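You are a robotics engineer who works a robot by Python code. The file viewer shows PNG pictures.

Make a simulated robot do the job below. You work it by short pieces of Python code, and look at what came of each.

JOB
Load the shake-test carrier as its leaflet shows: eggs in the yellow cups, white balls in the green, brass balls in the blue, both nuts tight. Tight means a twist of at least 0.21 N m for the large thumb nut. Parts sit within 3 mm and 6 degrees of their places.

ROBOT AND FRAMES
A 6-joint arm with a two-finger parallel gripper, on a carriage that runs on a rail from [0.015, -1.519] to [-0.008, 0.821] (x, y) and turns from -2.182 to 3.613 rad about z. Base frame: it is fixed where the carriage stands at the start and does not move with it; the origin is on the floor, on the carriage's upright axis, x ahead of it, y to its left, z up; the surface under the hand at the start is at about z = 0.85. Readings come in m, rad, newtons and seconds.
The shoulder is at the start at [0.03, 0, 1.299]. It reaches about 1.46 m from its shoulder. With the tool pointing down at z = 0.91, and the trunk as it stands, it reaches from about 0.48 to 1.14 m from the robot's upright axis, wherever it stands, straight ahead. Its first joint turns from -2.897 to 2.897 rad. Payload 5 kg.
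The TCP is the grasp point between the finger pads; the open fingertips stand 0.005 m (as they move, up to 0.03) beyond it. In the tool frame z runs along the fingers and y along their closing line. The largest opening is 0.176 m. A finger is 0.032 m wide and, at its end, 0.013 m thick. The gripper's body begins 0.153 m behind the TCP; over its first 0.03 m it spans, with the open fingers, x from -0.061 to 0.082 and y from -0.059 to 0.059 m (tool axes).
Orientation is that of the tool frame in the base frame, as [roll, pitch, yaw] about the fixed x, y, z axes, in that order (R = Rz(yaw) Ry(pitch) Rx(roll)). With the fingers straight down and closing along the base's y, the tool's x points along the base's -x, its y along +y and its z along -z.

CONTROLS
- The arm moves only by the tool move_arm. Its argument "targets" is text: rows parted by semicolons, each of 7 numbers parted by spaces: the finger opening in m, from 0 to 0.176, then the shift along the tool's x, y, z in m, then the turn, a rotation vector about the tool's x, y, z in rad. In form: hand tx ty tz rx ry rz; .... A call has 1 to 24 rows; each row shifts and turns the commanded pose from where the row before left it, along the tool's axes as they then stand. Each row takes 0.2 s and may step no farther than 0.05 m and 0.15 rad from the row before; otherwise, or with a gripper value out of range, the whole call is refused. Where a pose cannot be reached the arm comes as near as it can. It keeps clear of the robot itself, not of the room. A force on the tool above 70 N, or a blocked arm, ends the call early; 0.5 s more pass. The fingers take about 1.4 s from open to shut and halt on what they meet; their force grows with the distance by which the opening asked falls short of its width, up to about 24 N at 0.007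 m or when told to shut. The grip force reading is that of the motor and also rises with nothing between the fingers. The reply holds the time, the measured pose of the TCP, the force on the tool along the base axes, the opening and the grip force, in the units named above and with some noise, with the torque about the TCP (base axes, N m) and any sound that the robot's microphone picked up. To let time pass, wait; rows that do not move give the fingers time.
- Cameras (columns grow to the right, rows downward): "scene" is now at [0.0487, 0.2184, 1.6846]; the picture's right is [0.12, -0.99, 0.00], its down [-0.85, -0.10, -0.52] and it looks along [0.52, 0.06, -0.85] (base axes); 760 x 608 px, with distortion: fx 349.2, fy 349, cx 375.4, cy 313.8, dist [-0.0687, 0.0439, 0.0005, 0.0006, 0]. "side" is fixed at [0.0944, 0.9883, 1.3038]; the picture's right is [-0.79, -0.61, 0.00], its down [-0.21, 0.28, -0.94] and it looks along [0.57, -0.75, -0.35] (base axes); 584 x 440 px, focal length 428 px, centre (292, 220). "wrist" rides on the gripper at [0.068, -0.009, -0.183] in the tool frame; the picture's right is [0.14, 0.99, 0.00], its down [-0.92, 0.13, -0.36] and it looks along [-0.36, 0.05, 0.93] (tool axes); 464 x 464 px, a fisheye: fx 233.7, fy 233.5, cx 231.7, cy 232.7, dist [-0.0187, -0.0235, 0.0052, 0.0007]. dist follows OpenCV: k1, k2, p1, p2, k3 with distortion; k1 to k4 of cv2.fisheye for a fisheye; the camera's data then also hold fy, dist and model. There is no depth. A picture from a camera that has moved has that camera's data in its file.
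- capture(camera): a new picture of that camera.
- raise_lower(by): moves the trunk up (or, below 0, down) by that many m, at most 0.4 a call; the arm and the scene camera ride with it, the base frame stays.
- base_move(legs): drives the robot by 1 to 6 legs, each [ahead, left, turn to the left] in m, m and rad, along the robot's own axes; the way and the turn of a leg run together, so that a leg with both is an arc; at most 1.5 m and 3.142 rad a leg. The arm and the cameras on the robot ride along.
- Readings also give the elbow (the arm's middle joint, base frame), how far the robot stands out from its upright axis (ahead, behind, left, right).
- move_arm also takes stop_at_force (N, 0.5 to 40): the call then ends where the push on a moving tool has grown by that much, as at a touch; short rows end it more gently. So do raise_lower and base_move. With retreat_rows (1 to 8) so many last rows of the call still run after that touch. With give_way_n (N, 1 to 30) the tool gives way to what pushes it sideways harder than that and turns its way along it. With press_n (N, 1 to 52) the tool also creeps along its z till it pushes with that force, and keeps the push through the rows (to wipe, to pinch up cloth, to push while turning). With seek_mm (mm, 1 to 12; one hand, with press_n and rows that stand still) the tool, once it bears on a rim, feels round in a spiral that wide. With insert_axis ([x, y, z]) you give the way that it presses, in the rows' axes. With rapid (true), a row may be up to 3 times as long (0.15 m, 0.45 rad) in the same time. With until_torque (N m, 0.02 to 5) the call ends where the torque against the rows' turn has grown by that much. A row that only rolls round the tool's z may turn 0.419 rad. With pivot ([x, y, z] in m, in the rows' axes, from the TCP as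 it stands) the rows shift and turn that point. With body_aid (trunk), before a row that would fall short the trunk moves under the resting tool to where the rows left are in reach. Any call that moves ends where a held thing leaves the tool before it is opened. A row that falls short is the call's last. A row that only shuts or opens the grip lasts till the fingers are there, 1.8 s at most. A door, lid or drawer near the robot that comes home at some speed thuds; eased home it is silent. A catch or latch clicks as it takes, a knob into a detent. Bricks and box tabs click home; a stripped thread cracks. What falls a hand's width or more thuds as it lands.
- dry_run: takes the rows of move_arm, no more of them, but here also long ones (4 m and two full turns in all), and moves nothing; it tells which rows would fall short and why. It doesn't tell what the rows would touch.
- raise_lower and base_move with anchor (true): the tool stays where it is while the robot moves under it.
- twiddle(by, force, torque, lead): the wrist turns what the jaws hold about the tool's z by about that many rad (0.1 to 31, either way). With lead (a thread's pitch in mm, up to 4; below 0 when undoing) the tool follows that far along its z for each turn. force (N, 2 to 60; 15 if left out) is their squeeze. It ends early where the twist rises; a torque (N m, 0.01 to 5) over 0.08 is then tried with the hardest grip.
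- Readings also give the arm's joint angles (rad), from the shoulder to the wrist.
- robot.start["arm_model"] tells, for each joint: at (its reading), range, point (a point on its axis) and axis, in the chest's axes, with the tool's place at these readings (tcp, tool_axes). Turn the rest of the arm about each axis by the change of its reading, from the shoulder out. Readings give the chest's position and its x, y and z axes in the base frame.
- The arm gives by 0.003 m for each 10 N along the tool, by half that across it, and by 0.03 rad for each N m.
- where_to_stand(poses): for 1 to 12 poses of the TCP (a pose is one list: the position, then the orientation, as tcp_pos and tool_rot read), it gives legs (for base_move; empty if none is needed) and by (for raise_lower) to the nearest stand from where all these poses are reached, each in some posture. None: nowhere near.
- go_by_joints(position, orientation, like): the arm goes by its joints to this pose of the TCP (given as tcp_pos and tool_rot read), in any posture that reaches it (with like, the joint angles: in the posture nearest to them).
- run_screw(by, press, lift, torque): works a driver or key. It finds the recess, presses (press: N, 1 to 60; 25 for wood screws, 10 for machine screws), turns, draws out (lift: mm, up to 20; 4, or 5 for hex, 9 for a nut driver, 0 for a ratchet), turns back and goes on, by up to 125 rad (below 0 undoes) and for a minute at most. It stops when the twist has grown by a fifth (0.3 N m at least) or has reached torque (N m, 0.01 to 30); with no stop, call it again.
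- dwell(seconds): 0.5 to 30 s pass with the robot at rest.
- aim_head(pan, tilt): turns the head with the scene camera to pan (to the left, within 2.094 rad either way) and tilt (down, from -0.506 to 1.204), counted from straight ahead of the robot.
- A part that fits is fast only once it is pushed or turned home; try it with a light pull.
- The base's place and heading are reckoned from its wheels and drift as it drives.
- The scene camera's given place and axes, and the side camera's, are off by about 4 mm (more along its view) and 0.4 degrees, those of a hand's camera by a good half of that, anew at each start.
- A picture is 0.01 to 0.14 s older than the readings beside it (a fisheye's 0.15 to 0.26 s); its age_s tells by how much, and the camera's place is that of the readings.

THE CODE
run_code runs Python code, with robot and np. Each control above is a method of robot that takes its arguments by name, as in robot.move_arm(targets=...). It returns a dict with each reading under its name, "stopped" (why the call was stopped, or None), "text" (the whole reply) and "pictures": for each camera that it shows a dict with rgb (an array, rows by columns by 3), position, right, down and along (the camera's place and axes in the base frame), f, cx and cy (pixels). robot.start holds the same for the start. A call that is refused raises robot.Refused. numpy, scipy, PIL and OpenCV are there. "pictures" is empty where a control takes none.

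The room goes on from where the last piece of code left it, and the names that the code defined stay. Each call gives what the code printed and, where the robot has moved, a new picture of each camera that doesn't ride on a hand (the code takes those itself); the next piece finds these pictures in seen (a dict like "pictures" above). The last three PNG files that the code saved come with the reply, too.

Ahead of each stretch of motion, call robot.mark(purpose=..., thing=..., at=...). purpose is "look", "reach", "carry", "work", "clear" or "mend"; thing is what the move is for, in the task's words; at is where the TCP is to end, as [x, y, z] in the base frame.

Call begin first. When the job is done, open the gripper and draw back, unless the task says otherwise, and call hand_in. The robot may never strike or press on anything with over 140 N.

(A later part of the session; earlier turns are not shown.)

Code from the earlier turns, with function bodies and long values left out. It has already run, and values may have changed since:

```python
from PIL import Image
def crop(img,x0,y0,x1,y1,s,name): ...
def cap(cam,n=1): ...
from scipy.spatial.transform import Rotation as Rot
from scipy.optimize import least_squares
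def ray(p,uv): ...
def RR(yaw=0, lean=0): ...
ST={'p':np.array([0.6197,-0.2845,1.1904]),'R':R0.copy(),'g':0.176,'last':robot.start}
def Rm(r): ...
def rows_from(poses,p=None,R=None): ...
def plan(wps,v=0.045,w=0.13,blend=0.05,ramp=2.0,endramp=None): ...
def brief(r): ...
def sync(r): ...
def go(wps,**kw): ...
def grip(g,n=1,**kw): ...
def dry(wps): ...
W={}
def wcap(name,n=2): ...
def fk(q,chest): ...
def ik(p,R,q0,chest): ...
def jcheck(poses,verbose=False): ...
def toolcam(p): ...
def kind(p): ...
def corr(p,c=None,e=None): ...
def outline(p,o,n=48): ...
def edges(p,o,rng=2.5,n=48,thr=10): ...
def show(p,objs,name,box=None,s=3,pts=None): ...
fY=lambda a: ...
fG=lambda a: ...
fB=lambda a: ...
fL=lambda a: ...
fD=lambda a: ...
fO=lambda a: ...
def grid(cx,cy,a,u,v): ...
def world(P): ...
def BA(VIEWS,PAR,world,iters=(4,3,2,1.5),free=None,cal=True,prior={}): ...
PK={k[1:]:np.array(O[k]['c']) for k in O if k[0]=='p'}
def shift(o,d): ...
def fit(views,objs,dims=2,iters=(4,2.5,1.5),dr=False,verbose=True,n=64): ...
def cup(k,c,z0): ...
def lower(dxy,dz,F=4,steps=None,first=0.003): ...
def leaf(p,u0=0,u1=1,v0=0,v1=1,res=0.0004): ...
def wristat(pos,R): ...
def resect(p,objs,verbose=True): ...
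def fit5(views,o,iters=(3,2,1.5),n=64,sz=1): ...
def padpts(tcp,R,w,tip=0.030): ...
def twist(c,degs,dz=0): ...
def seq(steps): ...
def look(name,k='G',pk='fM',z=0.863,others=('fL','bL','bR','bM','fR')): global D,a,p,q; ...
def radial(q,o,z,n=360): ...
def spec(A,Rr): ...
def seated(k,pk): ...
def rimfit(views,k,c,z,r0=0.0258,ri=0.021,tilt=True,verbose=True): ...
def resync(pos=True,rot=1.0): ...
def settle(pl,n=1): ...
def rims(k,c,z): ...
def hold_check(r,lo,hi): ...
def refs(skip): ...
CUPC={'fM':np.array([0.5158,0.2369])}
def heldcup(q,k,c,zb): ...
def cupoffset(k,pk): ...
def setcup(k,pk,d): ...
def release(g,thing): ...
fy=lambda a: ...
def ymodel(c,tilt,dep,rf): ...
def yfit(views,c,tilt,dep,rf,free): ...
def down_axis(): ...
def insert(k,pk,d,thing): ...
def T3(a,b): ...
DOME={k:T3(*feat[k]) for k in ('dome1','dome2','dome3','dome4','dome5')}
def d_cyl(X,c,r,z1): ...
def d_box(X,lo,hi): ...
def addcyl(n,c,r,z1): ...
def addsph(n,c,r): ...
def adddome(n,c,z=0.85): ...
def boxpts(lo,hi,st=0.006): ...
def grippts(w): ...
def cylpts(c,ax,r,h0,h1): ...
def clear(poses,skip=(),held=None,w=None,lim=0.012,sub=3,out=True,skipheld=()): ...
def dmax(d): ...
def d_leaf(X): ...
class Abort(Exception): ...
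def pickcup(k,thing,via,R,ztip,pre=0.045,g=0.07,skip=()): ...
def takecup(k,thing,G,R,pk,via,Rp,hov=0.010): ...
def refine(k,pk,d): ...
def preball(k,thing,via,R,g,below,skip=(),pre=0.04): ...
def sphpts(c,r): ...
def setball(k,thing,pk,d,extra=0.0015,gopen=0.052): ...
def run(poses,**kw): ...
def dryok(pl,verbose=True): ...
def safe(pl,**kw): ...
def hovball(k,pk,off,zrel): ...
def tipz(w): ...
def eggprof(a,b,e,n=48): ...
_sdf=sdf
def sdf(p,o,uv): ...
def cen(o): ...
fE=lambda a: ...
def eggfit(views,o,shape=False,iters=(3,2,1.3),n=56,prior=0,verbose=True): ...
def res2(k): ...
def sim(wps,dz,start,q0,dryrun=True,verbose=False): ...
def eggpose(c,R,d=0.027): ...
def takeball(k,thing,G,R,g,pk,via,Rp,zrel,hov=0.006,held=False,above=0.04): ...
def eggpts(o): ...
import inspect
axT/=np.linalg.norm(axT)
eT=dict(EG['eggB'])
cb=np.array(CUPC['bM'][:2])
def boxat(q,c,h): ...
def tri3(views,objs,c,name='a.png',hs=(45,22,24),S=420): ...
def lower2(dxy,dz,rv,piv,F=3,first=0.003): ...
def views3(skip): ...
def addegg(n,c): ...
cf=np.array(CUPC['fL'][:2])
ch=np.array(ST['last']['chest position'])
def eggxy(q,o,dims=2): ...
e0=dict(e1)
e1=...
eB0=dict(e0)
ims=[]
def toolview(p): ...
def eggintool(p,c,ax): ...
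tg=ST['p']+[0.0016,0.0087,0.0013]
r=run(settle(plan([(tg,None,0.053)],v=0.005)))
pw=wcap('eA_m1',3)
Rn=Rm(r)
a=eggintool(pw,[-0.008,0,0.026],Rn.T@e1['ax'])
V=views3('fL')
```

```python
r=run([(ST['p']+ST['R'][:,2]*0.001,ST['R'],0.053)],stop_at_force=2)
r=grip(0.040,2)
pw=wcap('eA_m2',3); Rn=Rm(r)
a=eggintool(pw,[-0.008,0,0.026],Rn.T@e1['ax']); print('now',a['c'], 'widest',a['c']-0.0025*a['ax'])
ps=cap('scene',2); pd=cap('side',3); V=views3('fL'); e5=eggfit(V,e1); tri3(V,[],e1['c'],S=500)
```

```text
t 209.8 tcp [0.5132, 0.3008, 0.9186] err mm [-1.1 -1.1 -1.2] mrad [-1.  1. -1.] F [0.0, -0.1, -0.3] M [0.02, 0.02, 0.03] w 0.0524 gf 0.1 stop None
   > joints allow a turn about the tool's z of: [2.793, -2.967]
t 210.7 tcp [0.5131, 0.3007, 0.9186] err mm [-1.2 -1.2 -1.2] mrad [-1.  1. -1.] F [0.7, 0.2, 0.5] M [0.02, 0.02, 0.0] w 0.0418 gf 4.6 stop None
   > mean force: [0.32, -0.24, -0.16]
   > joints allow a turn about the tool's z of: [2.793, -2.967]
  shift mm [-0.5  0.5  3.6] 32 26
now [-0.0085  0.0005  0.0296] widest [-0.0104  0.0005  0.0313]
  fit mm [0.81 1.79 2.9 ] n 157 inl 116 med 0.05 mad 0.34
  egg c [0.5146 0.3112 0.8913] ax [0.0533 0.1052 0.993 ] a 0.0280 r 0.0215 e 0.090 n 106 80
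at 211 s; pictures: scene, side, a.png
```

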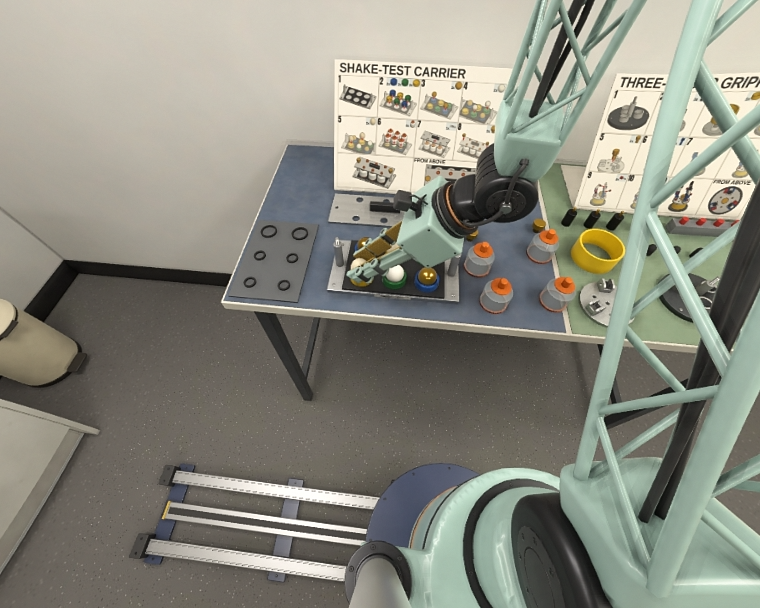

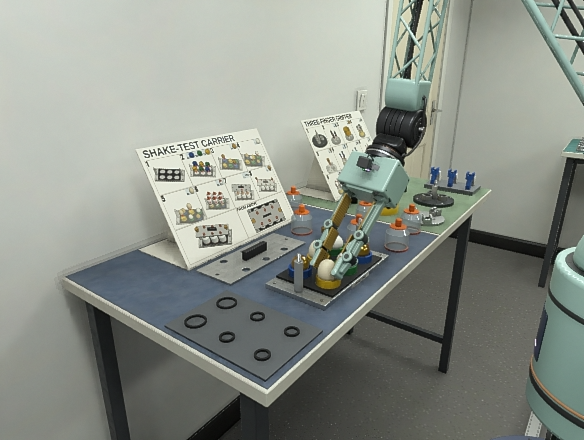

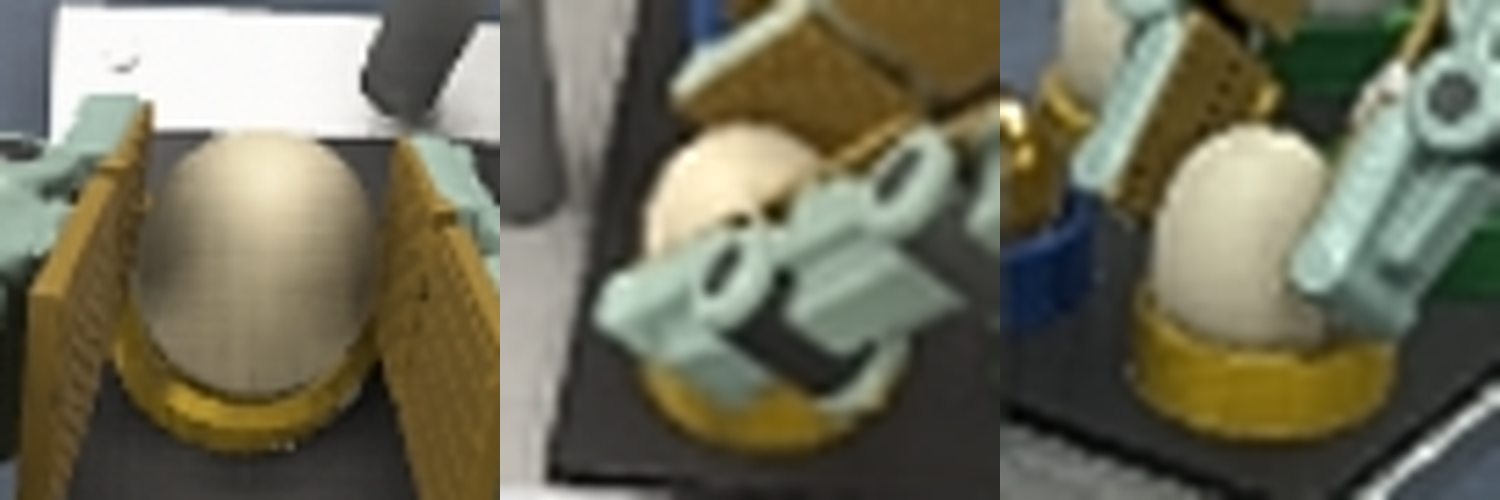

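```python
piv=np.array([-0.010,0,0.0285]); p0,Ra=ST['p'].copy(),ST['R'].copy(); out=[]
w0=np.array(ST['last']['tcp_pos'])+Rm(ST['last'])@piv
for s,dz in ((0.15,0.0012),(0.5,0.0015),(0.85,0.0012),(1,0.001),(1,0.001)):
    Rb=Rot.from_rotvec(np.array([0.085,0,0])*s).as_matrix()@Ra
    out.append((p0+Ra@piv-Rb@piv+np.array([-0.0005,-0.0009,0])*s+[0,0,dz],Rb,ST['g']))
clear(out,w=0.043,skip=('cup_fL',)); 
r=run(out,stop_at_force=4)
print('widest moved mm',(np.array(r['tcp_pos'])+Rm(r)@piv-w0)*1e3)
pw=wcap('eA_m3',3); Rn=Rm(r)
a=eggintool(pw,[-0.008,0,0.026],Rn.T@np.array([0.01,0.04,1])); print('now',a['c'], 'widest',a['c']-0.0025*a['ax'])
ps=cap('scene',3); pd=cap('side',3); V=views3('fL'); e0['ax']=np.array([0,0.04,1.]); e5=eggfit(V,e0); tri3(V,[],e1['c'],S=500)
```

```text
clear mm: {'cup_bL': (np.float64(11.1), 0)}
t 212.0 tcp [0.5134, 0.2999, 0.9211] err mm [-0.4  1.2  1.4] mrad [-5.  4.  2.] F [-1.6, 0.4, -0.3] M [-0.06, -0.02, -0.02] w 0.0418 gf 4.2 stop None
   > joints allow a turn about the tool's z of: [2.967, -2.967]
widest moved mm [0.1873 1.4358 3.4558]
  shift mm [-0.5  0.5  3.5] 24 21
now [-0.0085  0.0005  0.0295] widest [-0.0103  0.0005  0.0312]
  fit mm [0.38 3.16 4.24] n 152 inl 106 med 0.10 mad 0.44
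  egg c [0.5144 0.3103 0.8933] ax [0.0353 0.0412 0.9985] a 0.0280 r 0.0215 e 0.090 n 99 80
at 212 s; pictures: scene, side, a.png
```

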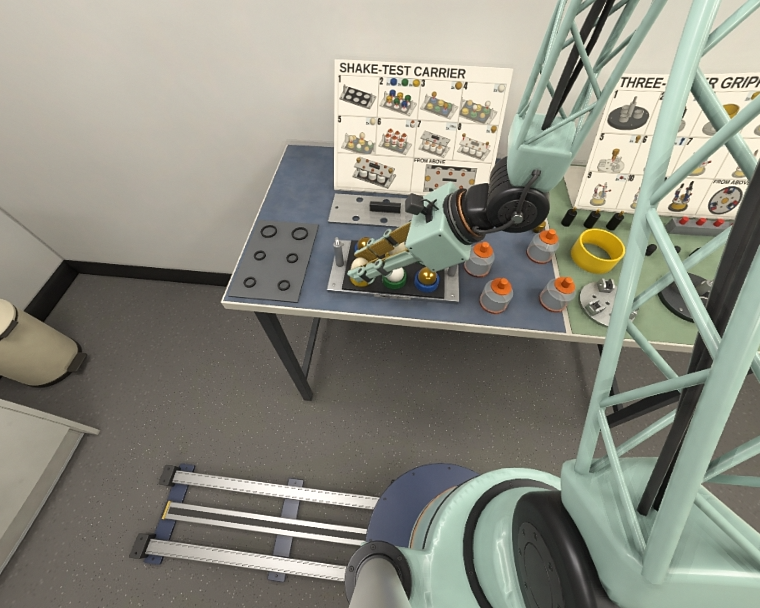

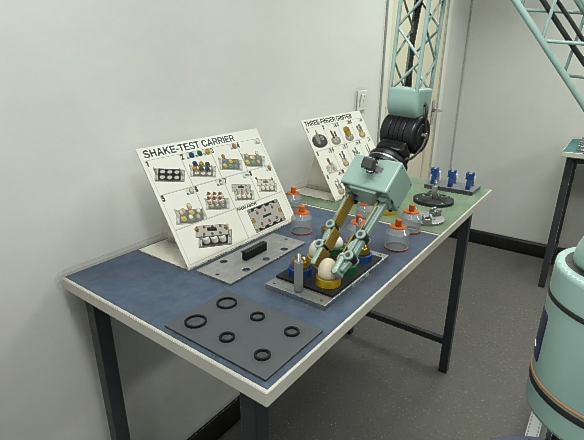

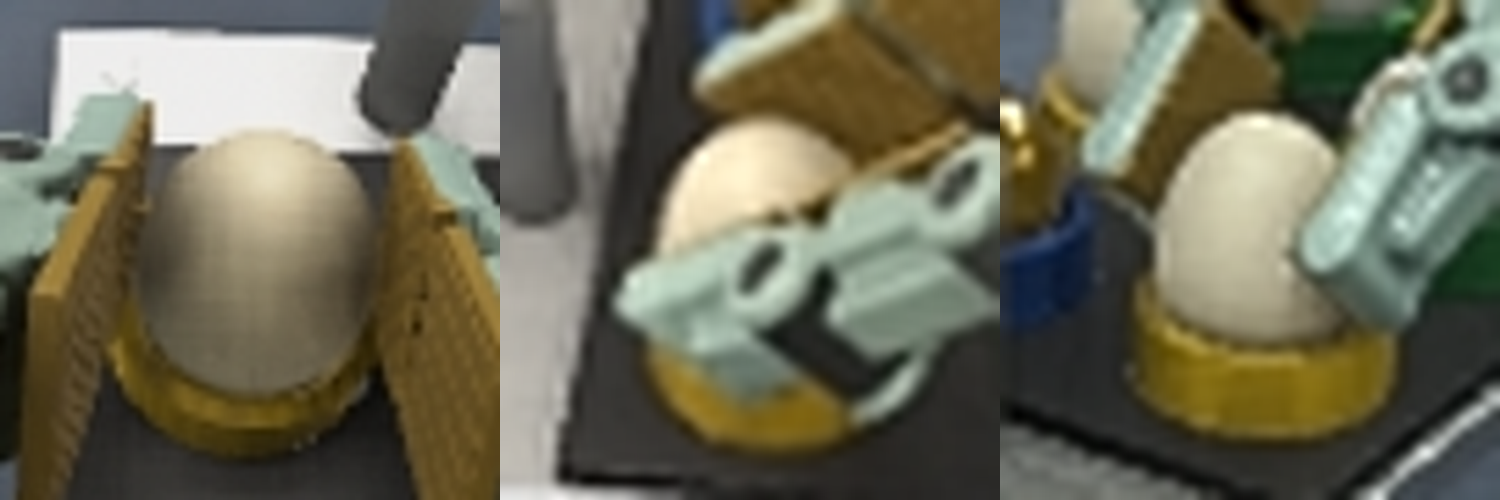

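```python
r=run([(ST['p']+[0,0.0004,-0.0012],ST['R'],ST['g']),(ST['p']+[0,0.0005,-0.002],ST['R'],ST['g'])],stop_at_force=1.5)
pw=wcap('eA_m4',3); ps=cap('scene',3); pd=cap('side',3); V=views3('fL'); e5=eggfit(V,e0); tri3(V,[],e1['c'],S=500)
```

```text
t 212.5 tcp [0.5132, 0.299, 0.9185] err mm [-0.6 -0.2  0.8] mrad [-2.  2. -1.] F [0.9, 0.1, -0.7] M [0.01, 0.01, -0.02] w 0.0418 gf 5.0 stop None
   > joints allow a turn about the tool's z of: [2.967, -2.967]
  fit mm [0.58 1.27 2.81] n 154 inl 110 med 0.05 mad 0.39
  egg c [0.5148 0.3106 0.8921] ax [0.0372 0.0609 0.9974] a 0.0280 r 0.0215 e 0.090 n 97 84
at 213 s; pictures: scene, side, a.png
```

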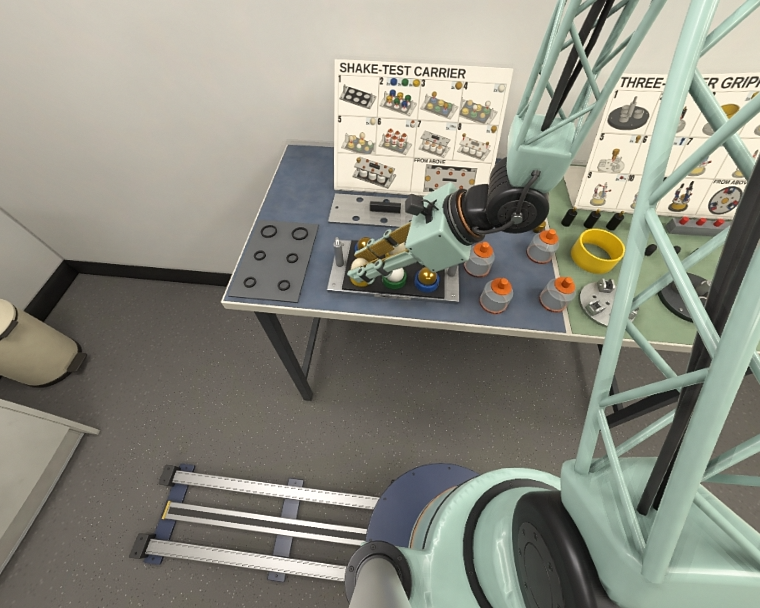

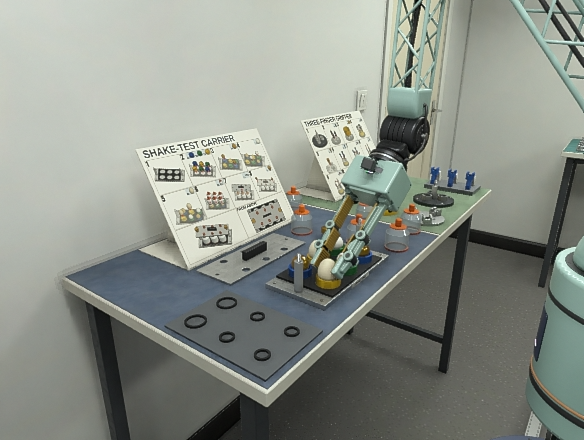

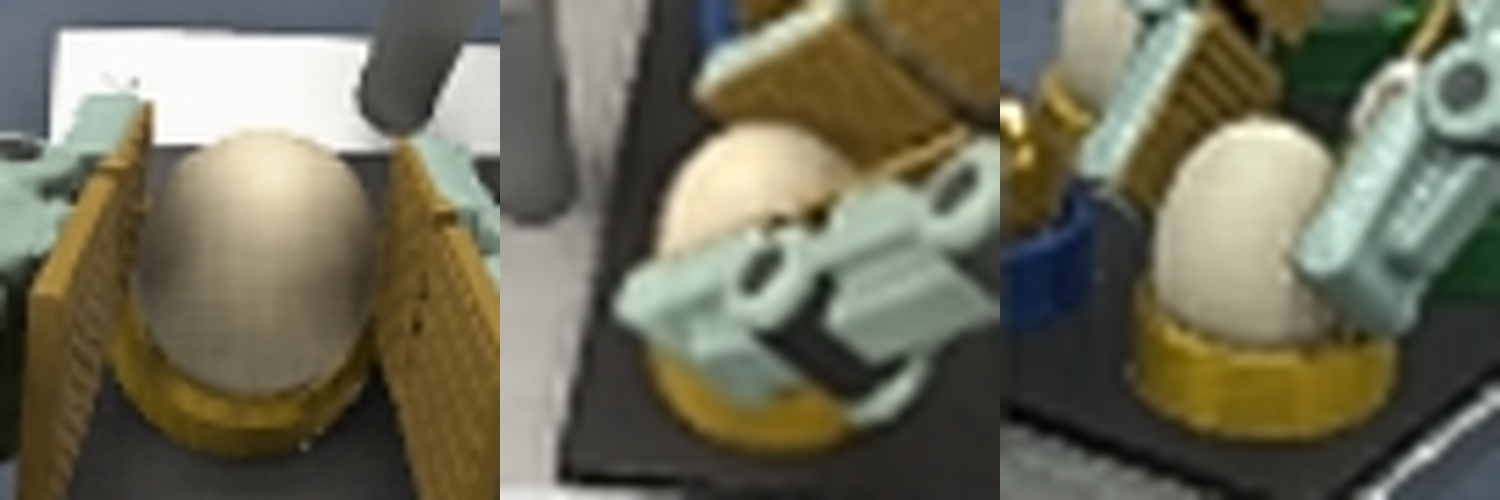

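```python
robot.mark(purpose='clear',thing='egg',at=list(ST['p']+[0,-0.02,0.06]))
r=grip(0.053,3)
pw=wcap('eA_m5',4); ps=cap('scene',4); pd=cap('side',4); V=views3('fL'); e5=eggfit(V,e0); tri3(V,[],e1['c'],S=500)
ims=[]
for nm in ('eA_m4','eA_m5'):
    im=W[nm]['rgb'][185:285,187:287].astype(np.float32); im=255*(im/255)**0.6
    ims.append(np.array(Image.fromarray(im.astype(np.uint8)).resize((600,600),Image.BICUBIC)))
Image.fromarray(np.hstack(ims)).save('b.png')
```

```text
t 213.7 tcp [0.5134, 0.3002, 0.9184] err mm [-0.4  1.   0.7] mrad [-2. -5. -1.] F [0.1, 0.0, 0.7] M [0.01, -0.02, -0.02] w 0.0522 gf 0.0 stop None
   > mean force: [-0.2, 0.05, 0.0]
   > joints allow a turn about the tool's z of: [2.967, -2.967]
  fit mm [-0.74  2.38  2.6 ] n 174 inl 125 med 0.09 mad 0.41
  egg c [0.5146 0.3109 0.894 ] ax [-0.235   0.3265  0.9155] a 0.0280 r 0.0215 e 0.090 n 111 81
at 214 s; pictures: scene, side, a.png, b.png
```

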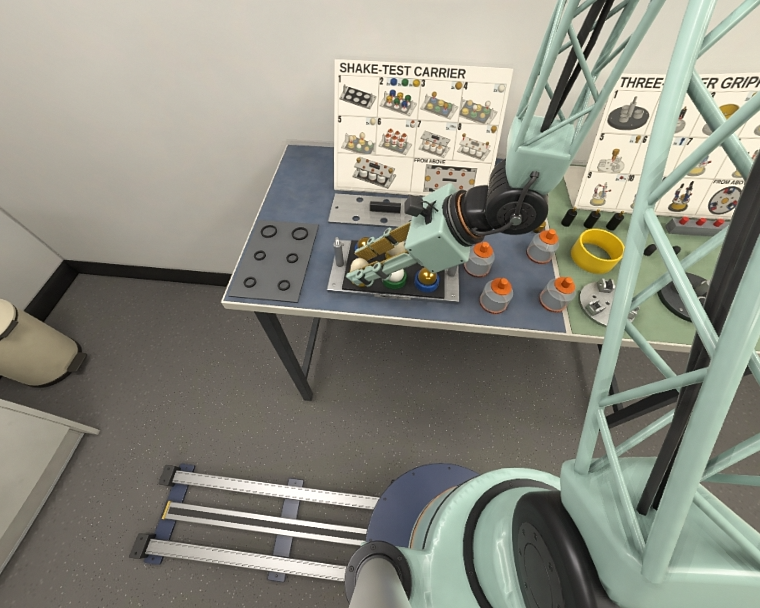

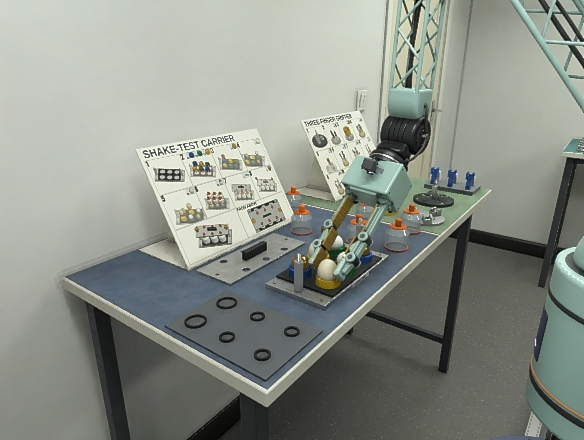

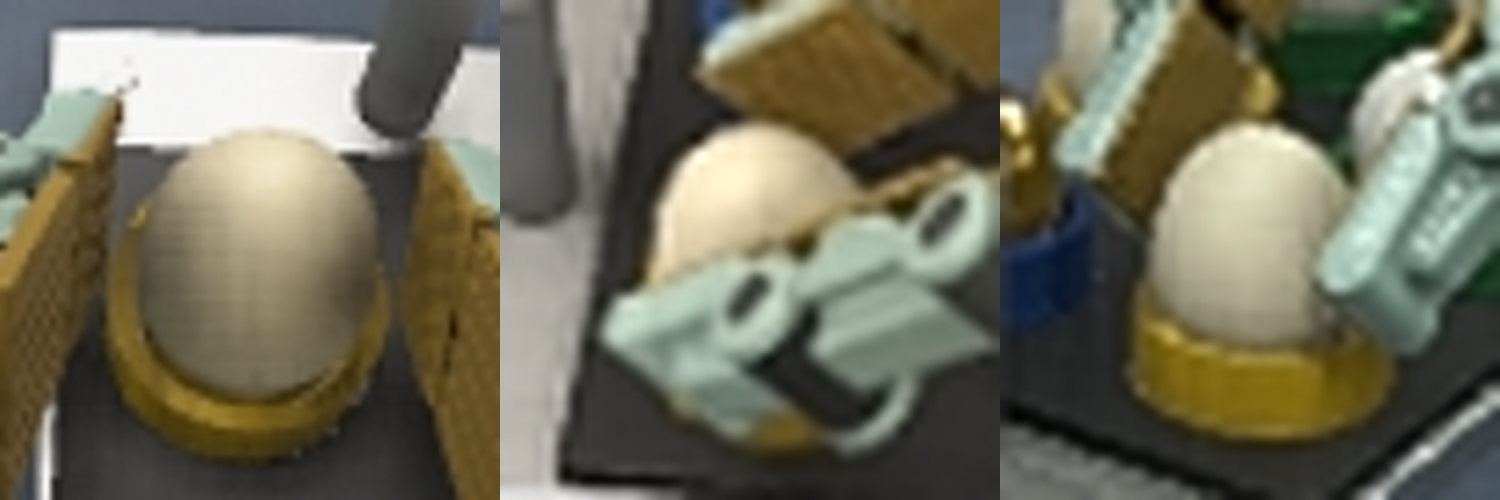

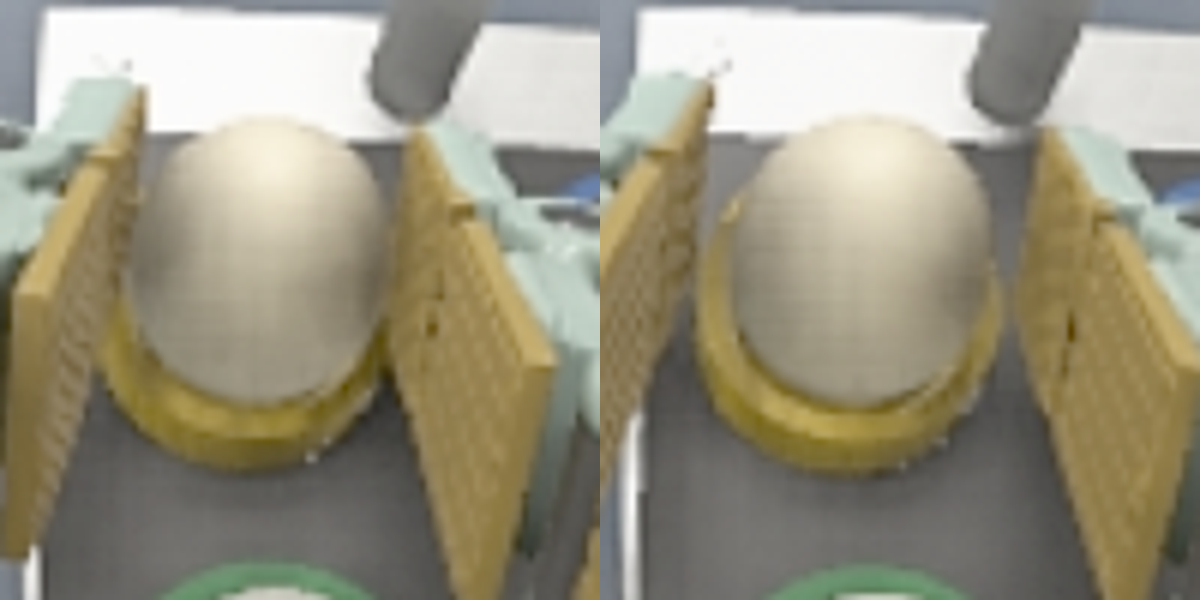

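```python
pb=np.array(ST['last']['tcp_pos'])
robot.mark(purpose='clear',thing='egg',at=list(pb+[0,0,0.08]))
r=robot.raise_lower(by=0.08); ST['last']=r; print(r['text'])
ST['p']=ST['p']+[0,0,r['chest position'][2]-ch[2]]; print(ST['p'],r['tcp_pos'])
pw=wcap('eggs',4); ps=cap('scene',4); pd=cap('side',4); V=views3('none')
e0['ax']=np.array([0,0,1.]); e0['c']=np.r_[cf,0.8915]; eB0['c']=np.r_[cb,0.8915]
eAf=eggfit(V,e0,prior=50); eBf=eggfit(V,eB0,prior=50)
tri3(V,[eAf],eAf['c'],'a.png',hs=(30,18,20),S=500); tri3(V,[eBf],eBf['c'],'b.png',hs=(30,18,20),S=500)
```

```text
time_s: 215.2
tcp_pos: [0.5127, 0.2991, 0.9972]
tool_rot: [3.099, -0.794, 1.475]
force: [0.2, 0.4, 0.2]
moment: [-0.03, -0.02, -0.03]
gripper_width: 0.0522
gripper_force: 0.0
joint angles: [-0.143, 0.576, 0.0, 2.536, 1.841, 0.787, -0.002]
elbow: [0.4188, 0.0569, 1.7025]
trunk travel left (down, up): [-0.146, 0.204]
robot x, y, heading: [0.0007, 0.0012, -0.002]
stands out: [0.566, 0.247, 1.053, 1.75]
chest position: [-0.0002, -0.0003, 1.1791]
chest axes: [[1.0, 0.0, 0.0001], [0.0, 1.0, 0.0], [-0.0001, 0.0, 1.0]]
head pan, tilt: [0.12, 1.018]
[0.5138 0.2992 0.9967] [0.5127, 0.2991, 0.9972]
  fit mm [-1.49  2.71  3.97] n 303 inl 226 med 0.06 mad 0.31
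  egg c [0.5148 0.3113 0.892 ] ax [-0.0168  0.0459  0.9988] a 0.0280 r 0.0215 e 0.090 n 130 99
  egg c [0.5871 0.2406 0.8927] ax [-0.0445  0.0671  0.9968] a 0.0280 r 0.0215 e 0.090 n 102 75
at 215 s; pictures: scene, side, a.png, b.png
```

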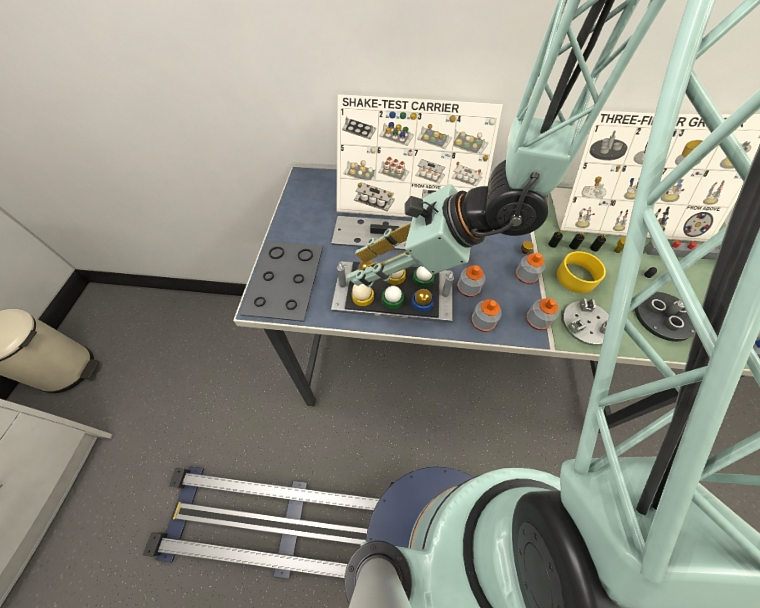

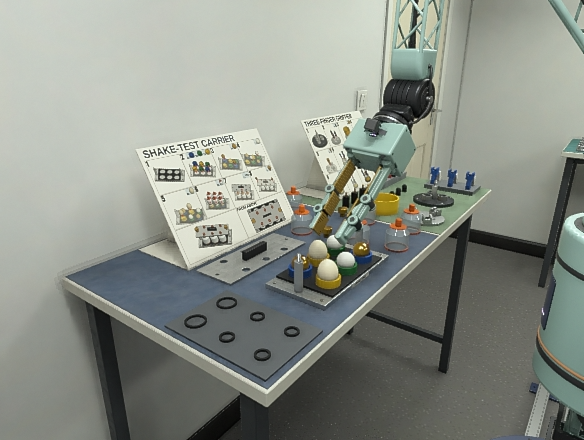

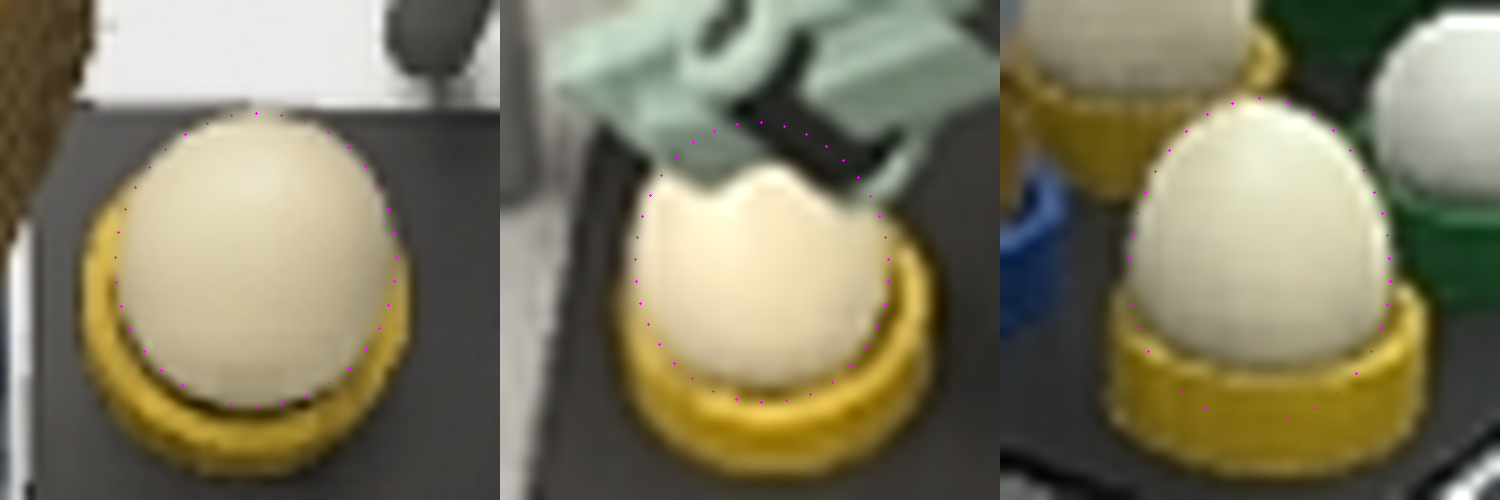

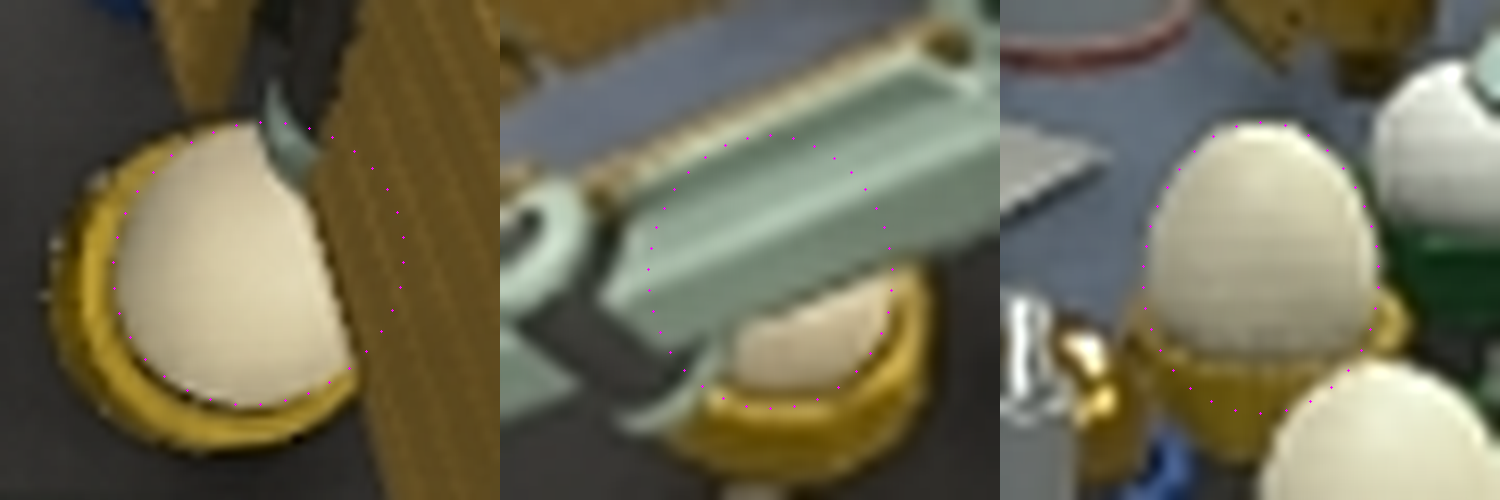

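```python
addegg('egg_fL',[0.5146,0.3105]); print(DOME)
RV=RR(-90,0)
d6=np.array(DOME['dome6'][:2])
wps=[((0.565,0.16,1.012),RR(-93,-18),0.036),(np.r_[d6+[0,0.004],1.0],RV),(np.r_[d6,0.978],RV)]
pl=settle(plan(wps,blend=0.04))
try: safe(pl); print('ok')
except Abort as e: print(e)
jcheck(pl,verbose=True)
print([ (j['at'],j['range']) for j in robot.start['arm_model']['joints']] if 'joints' in robot.start['arm_model'] else robot.start['arm_model'])
```

```text
{'dome1': array([0.7509, 0.0757, 0.9266]), 'dome2': array([0.4925, 0.0156, 0.9252]), 'dome3': array([ 0.5127, -0.1177,  0.9245]), 'dome4': array([ 0.6472, -0.1039,  0.9238]), 'dome5': array([ 0.8853, -0.0615,  0.9256]), 'dome6': array([0.5866, 0.051 , 0.927 ])}
rows 10 max joint step 0.33 min [-0.13  0.44  0.    2.27 -0.    0.38  0.08] max [-0.09  0.55  0.    2.51  1.76  0.73  1.67]
clear mm: {}
ok
[0.519 0.285 0.998] [-0.13  0.55  0.    2.51  1.76  0.73  0.08] 0.0
[0.53  0.256 1.001] [-0.12  0.51  0.    2.47  1.6   0.62  0.24] 0.0
[0.543 0.221 1.005] [-0.11  0.47  0.    2.41  1.34  0.53  0.49] 0.0
[0.556 0.185 1.009] [-0.11  0.45  0.    2.36  1.02  0.46  0.78] 0.0
[0.567 0.148 1.01 ] [-0.11  0.44  0.    2.32  0.7   0.44  1.08] 0.0
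[0.576 0.107 1.006] [-0.1   0.44  0.    2.29  0.38  0.42  1.35] 0.0
[0.583 0.071 1.002] [-0.1   0.45  0.    2.27  0.12  0.42  1.57] 0.0
[0.586 0.055 0.99 ] [-0.1   0.47  0.    2.27 -0.    0.4   1.67] 0.0
[0.587 0.051 0.978] [-0.09  0.49  0.    2.28 -0.    0.38  1.66] 0.0
[0.587 0.051 0.978] [-0.09  0.49  0.    2.28 -0.    0.38  1.66] 0.0
rows 10 max joint step 0.33 min [-0.13  0.44  0.    2.27 -0.    0.38  0.08] max [-0.09  0.55  0.    2.51  1.76  0.73  1.67]
{'at': [0.44942, 0.45571, 0.0, 2.01271, -0.00017, 0.67317, -0.44942], 'range': [[-2.86234, 2.86234], [-1.46608, 2.05949], [0.0, 0.0], [0.03491, 2.56563], [-2.86234, 2.86234], [-2.00713, 2.00713], [-3.00197, 3.00197]], 'point': [[0.03, 0.0, -0.178], [0.03, 0.0, 0.0], [0.1072, -0.0373, 0.175], [0.3239, -0.1418, 0.5635], [0.4401, -0.1978, 0.4739], [0.6197, -0.2845, 0.2238], [0.6197, -0.2845, 0.1538]], 'axis': [[0.0, 0.0, -1.0], [0.4345, 0.9007, 0.0], [0.0, 0.0, 0.0], [0.4345, 0.9007, 0.0], [0.5616, -0.2709, -0.7818], [0.4344, 0.9007, -0.0001], [0.0, -0.0001, -1.0]], 'slides': [False, False, False, False, False, False, False], 'tcp': [0.6197, -0.2845, -0.1092], 'tool_axes': [[-1.0, 0.0, 0.0], [0.0, 1.0, -0.0001], [0.0, -0.0001, -1.0]]}
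at 215 s; pictures: scene, side
```

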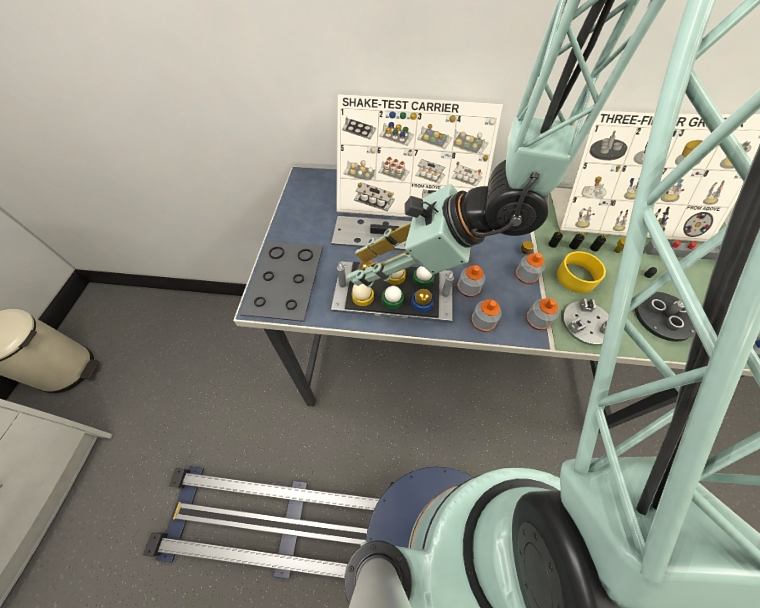

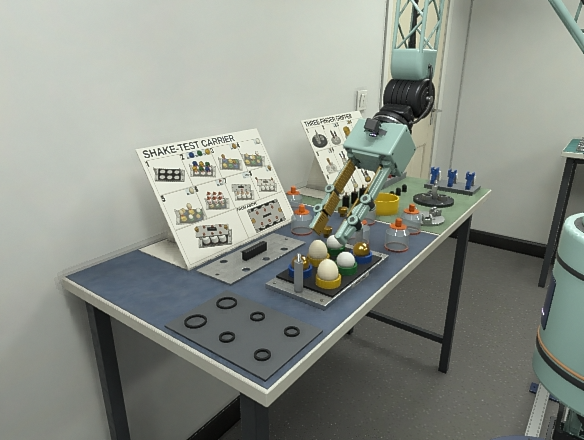

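```python
robot.mark(purpose='reach',thing='dome',at=[d6[0],d6[1],0.945])
r=run(pl)
pw=wcap('d6pre',4); ps=cap('scene',6); pd=cap('side',6); V=views3('none')
eAf=eggfit(V,e0,prior=20); eBf=eggfit(V,eB0,prior=20)
tri3(V,[eAf],eAf['c'],'a.png',hs=(28,18,20),S=500); tri3(V,[eBf],eBf['c'],'b.png',hs=(30,18,20),S=500)
crop(pw['rgb'],0,0,464,464,2,'c.png')
```

```text
t 217.7 tcp [0.5858, 0.0523, 0.9788] err mm [-0.8  1.3  0.8] mrad [ 1.  1. -2.] F [0.5, 0.4, 0.6] M [-0.01, -0.03, 0.0] w 0.0356 gf 0.0 stop None
   > joints allow a turn about the tool's z of: [1.222, -4.712]
  fit mm [-0.53 -0.31 -0.53] n 556 inl 455 med 0.09 mad 0.32
  egg c [0.5145 0.3119 0.8922] ax [0.0497 0.037  0.9981] a 0.0280 r 0.0215 e 0.090 n 129 101
  egg c [0.5874 0.2402 0.8922] ax [-0.0155  0.0513  0.9986] a 0.0280 r 0.0215 e 0.090 n 147 121
at 218 s; pictures: scene, side, a.png, b.png, c.png
```

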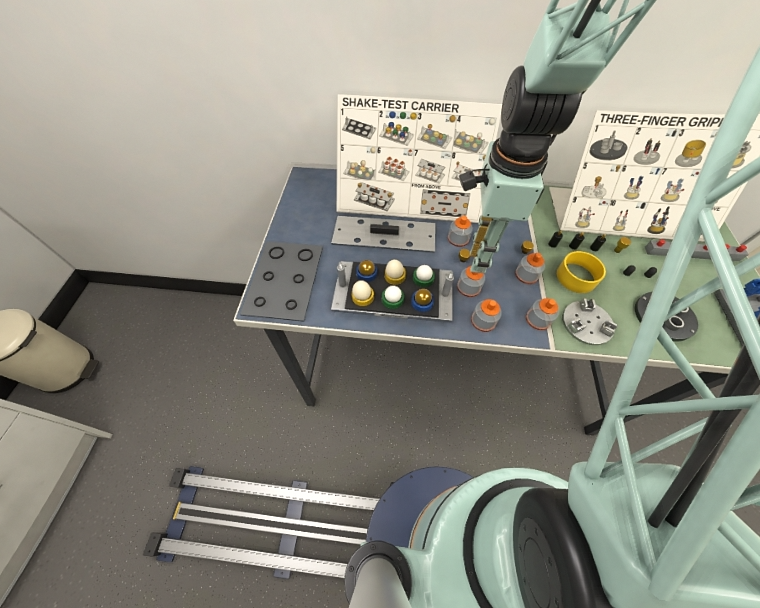

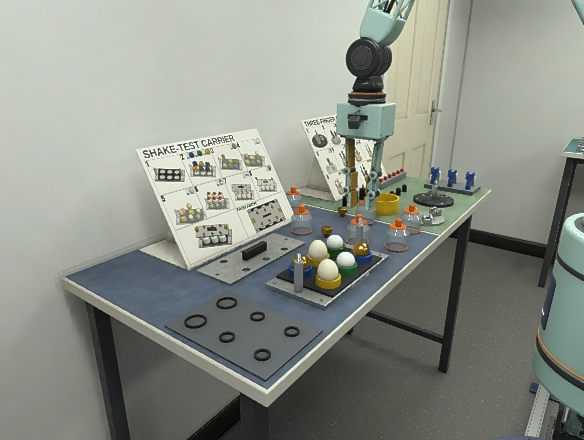

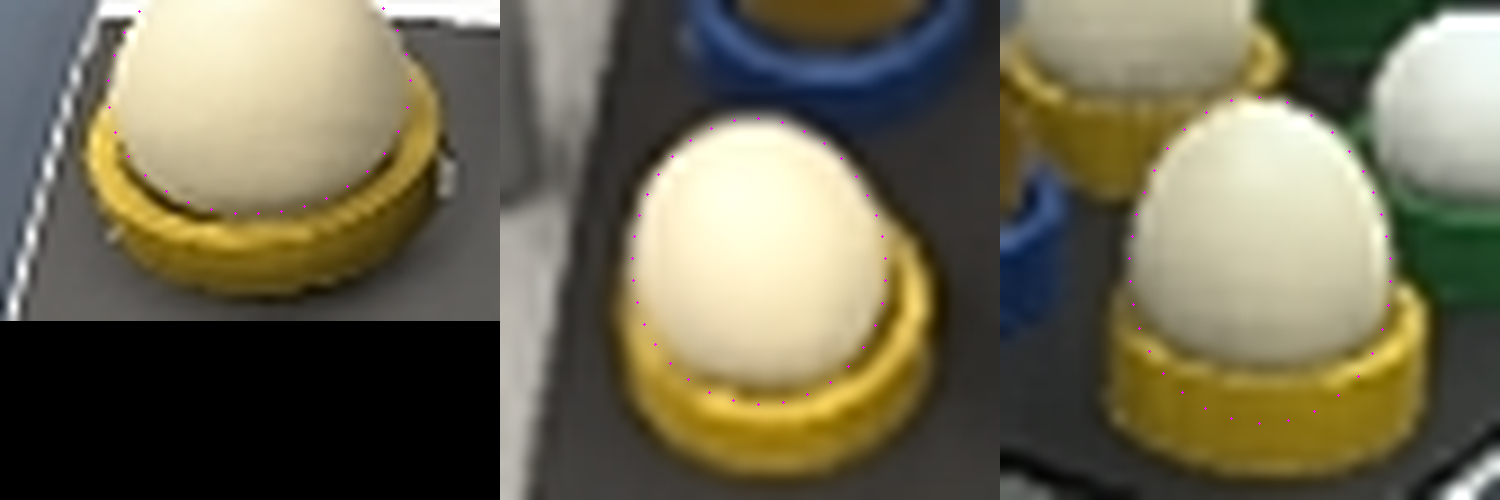

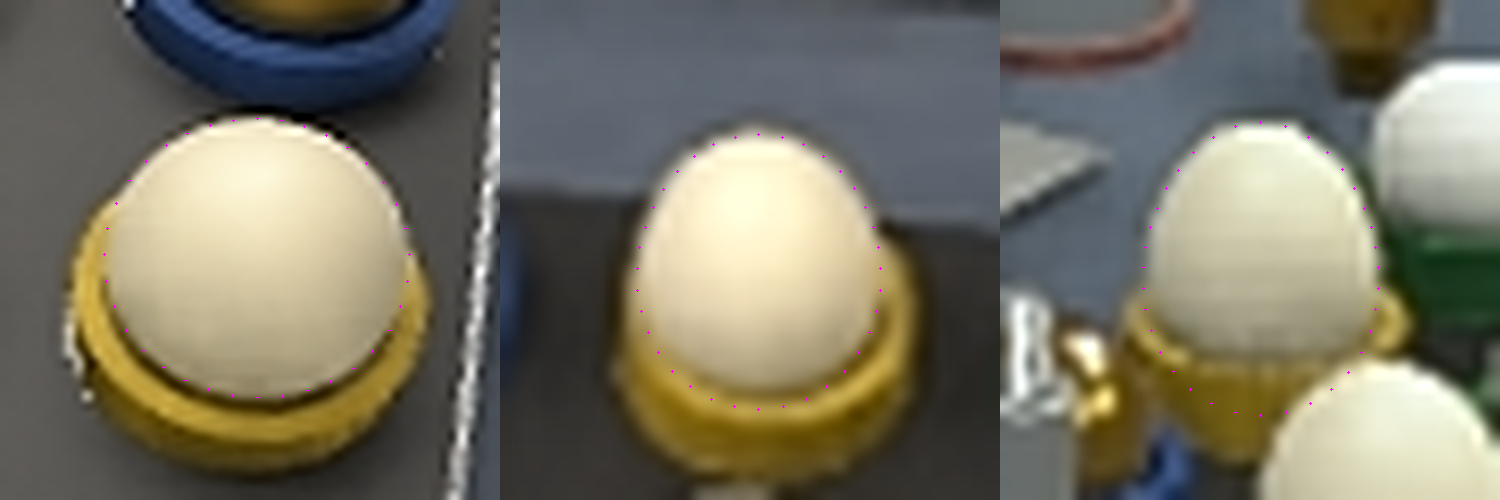

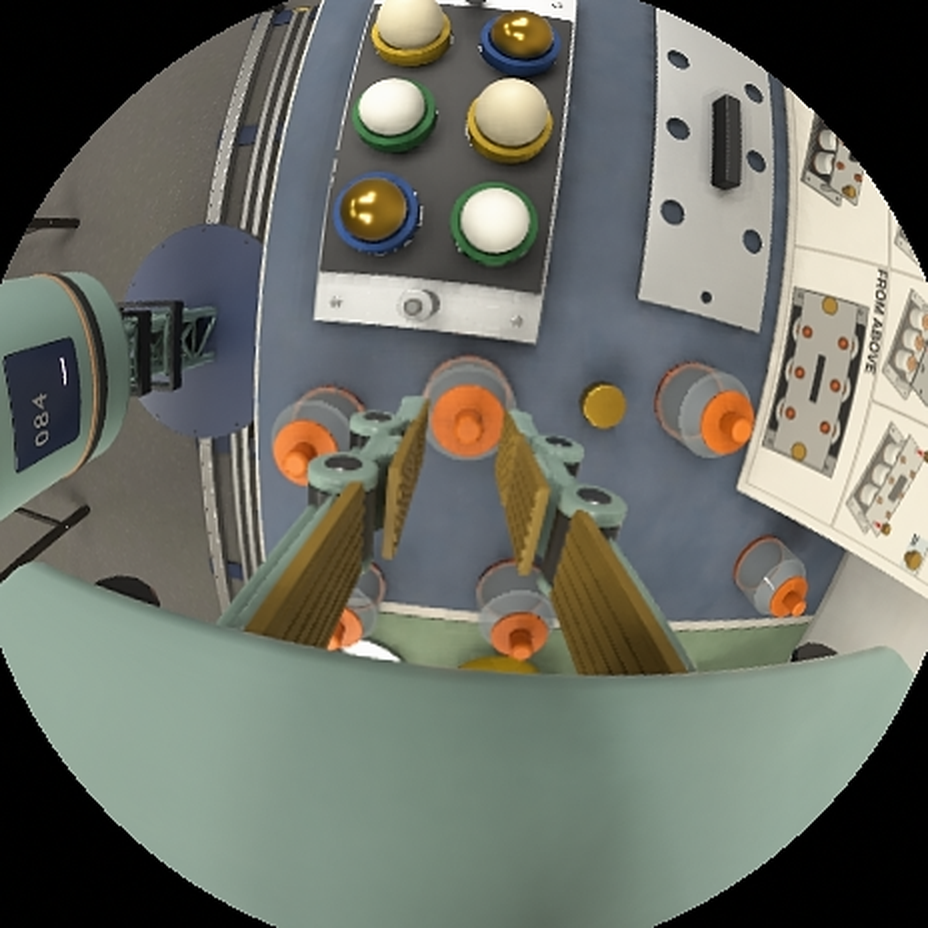

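```python
def hidden_by_cup(q,uv,c,zr=0.8811):
    # is the egg's silhouette point hidden by (or near) the cup's wall?
    d=ray(q,uv); P=q['position']+d*((zr-q['position'][2])/d[:,2])[:,None]
    rr=np.linalg.norm(P[:,:2]-c,axis=1); near=((P[:,:2]-c)@(q['position'][:2]-c))>0
    return near&(rr>0.0195)
def eggfit2(views,o,c,shape=False,prior=5,wts=None,verbose=True):
    ax0=np.array([0,0,1.])
    def mk(x):
        a=dict(o); a['c']=np.array(o['c'])+x[:3]; v=ax0+20*np.r_[x[3:5],0]; a['ax']=v/np.linalg.norm(v)
        if shape: a['r']=o['r']+x[5]; a['a']=o['a']+x[5]
        return a
    x=np.zeros(6 if shape else 5); x[3:5]=np.array(o['ax'][:2])/20
    for rng in (2,1.3,1.0):
        a=mk(x); E=[]
        for q in views:
            pts,gn=edges(q,a,rng,72,thr=14); H,Wd=q['rgb'].shape[:2]
            k=~hidden_by_cup(q,pts,c)&(pts[:,1]>3)
            if kind(q)=='wrist': k&=np.linalg.norm(pts-[232,232],axis=1)<238
            E.append((q,pts[k],gn[k]))
        s=least_squares(lambda x:np.r_[np.concatenate([sdf(q,mk(x),pts)/gn for q,pts,gn in E if len(pts)]),x*prior],x,loss='cauchy',f_scale=0.25,x_scale=0.001,max_nfev=25); x=s.x
    a=mk(x); C=np.linalg.inv(s.jac.T@s.jac)*0.25**2
    if verbose: print('  egg c',a['c'],'tilt deg',np.degrees(a['ax'][:2]).round(1),'r %.4f'%a['r'],'n',len(s.fun),int((abs(s.fun)<0.5).sum()),'sd mm',(np.sqrt(np.diag(C))[:3]*1e3).round(2),'deg',np.degrees(np.sqrt(np.diag(C))[3:5]*20).round(1))
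    return a
qe=resect(W['eggs'],refs('none'))
for nm,c,e in (('fL',cf,eAf),('bM',cb,eBf)):
    print(nm,'pocket',PK[nm])
    for lab,q in (('wrist d6',V[0]),('wrist eggs',qe),('scene',V[1]),('side',V[2])):
        x,_=fit(q,rims('Y',c,0.8811),dims=2,verbose=False); print('   rim',lab,(c+x).round(4))
    eggfit2(V,e,c); eggfit2(V,e,c,shape=True); eggfit2(V[1:],e,c,shape=True); eggfit2(V+[qe],e,c,shape=True)
for nm,f in (('fM',None),('bR',None),('bL',None),('fR',None)):
    o=dict(t='sph',c=np.r_[CUPC[nm],0.887],r=0.02,f=None); x,L=fit(V,o,dims=3,dr=True,verbose=False); print(nm,'ball-cup mm',(x*1e3).round(1))
```

```text
fit mm [-1.49  2.71  3.97] n 303 inl 226 med 0.06 mad 0.31
fL pocket [0.5148 0.3092]
   rim wrist d6 [0.5145 0.3088]
   rim wrist eggs [0.5143 0.3091]
   rim scene [0.5144 0.3093]
   rim side [0.5141 0.3097]
  egg c [0.5146 0.3119 0.8929] tilt deg [-2.2  5.4] r 0.0215 n 132 109 sd mm [0.13 0.14 0.23] deg [1.6 1.8]
  egg c [0.5146 0.3119 0.8927] tilt deg [-1.2  4.4] r 0.0215 n 133 112 sd mm [0.13 0.15 0.37] deg [1.7 2.1]
  egg c [0.5148 0.3118 0.8945] tilt deg [-10.6  13. ] r 0.0210 n 124 115 sd mm [0.19 0.15 0.34] deg [1.7 2. ]
  egg c [0.5148 0.3114 0.8916] tilt deg [1.  1.2] r 0.0217 n 175 149 sd mm [0.09 0.11 0.32] deg [1.4 1.9]
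bM pocket [0.5873 0.238 ]
   rim wrist d6 [0.5878 0.2381]
   rim wrist eggs [0.5873 0.2383]
   rim scene [0.5876 0.238 ]
   rim side [0.5884 0.2369]
  egg c [0.5874 0.2402 0.8923] tilt deg [-1.7  3.5] r 0.0215 n 154 142 sd mm [0.08 0.08 0.15] deg [1.  0.7]
  egg c [0.5874 0.24   0.8927] tilt deg [-1.9  5.4] r 0.0213 n 156 145 sd mm [0.08 0.12 0.28] deg [0.9 1.4]
  egg c [0.5873 0.2401 0.8949] tilt deg [-10.2  14.3] r 0.0207 n 107 103 sd mm [0.19 0.17 0.34] deg [2.  2.2]
  egg c [0.5874 0.2403 0.8921] tilt deg [-1.3  2.8] r 0.0215 n 177 158 sd mm [0.08 0.11 0.26] deg [1.  1.3]
fM ball-cup mm [ 0.1 -0.2  1.5 -0.3]
bR ball-cup mm [-0.4 -0.1  1.8 -0.3]
bL ball-cup mm [ 0.   1.1 -3.2  1.2]
fR ball-cup mm [-0.2 -0.1 -1.6 -0.2]
at 218 s; pictures: none, as the robot has not moved
```

```python
qw=V[0]
crop(pw['rgb'],125,160,395,290,5,'a.png')
crop(pd['rgb'],280,190,430,265,9,'b.png')
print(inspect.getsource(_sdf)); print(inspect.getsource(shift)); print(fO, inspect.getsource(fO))
```

```text
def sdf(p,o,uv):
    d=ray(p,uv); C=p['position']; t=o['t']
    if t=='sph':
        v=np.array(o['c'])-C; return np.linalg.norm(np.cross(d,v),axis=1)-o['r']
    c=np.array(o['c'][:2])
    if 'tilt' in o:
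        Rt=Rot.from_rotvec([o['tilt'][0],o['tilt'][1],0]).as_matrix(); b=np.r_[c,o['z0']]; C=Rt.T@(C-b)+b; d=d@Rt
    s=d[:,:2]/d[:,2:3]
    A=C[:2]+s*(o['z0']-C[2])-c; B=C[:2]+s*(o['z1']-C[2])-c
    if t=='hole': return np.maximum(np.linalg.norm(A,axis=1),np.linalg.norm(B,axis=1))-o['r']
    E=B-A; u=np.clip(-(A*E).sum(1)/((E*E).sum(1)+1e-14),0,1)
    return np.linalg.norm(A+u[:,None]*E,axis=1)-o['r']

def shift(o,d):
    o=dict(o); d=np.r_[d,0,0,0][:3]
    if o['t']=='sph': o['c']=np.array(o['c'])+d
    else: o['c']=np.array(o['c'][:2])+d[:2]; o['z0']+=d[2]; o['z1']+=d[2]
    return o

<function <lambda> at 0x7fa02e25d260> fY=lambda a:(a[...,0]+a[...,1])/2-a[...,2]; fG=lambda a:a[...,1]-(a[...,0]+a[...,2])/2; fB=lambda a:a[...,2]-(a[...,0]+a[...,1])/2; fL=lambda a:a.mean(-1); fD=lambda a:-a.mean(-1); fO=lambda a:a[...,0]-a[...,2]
at 218 s; pictures: a.png, b.png
```

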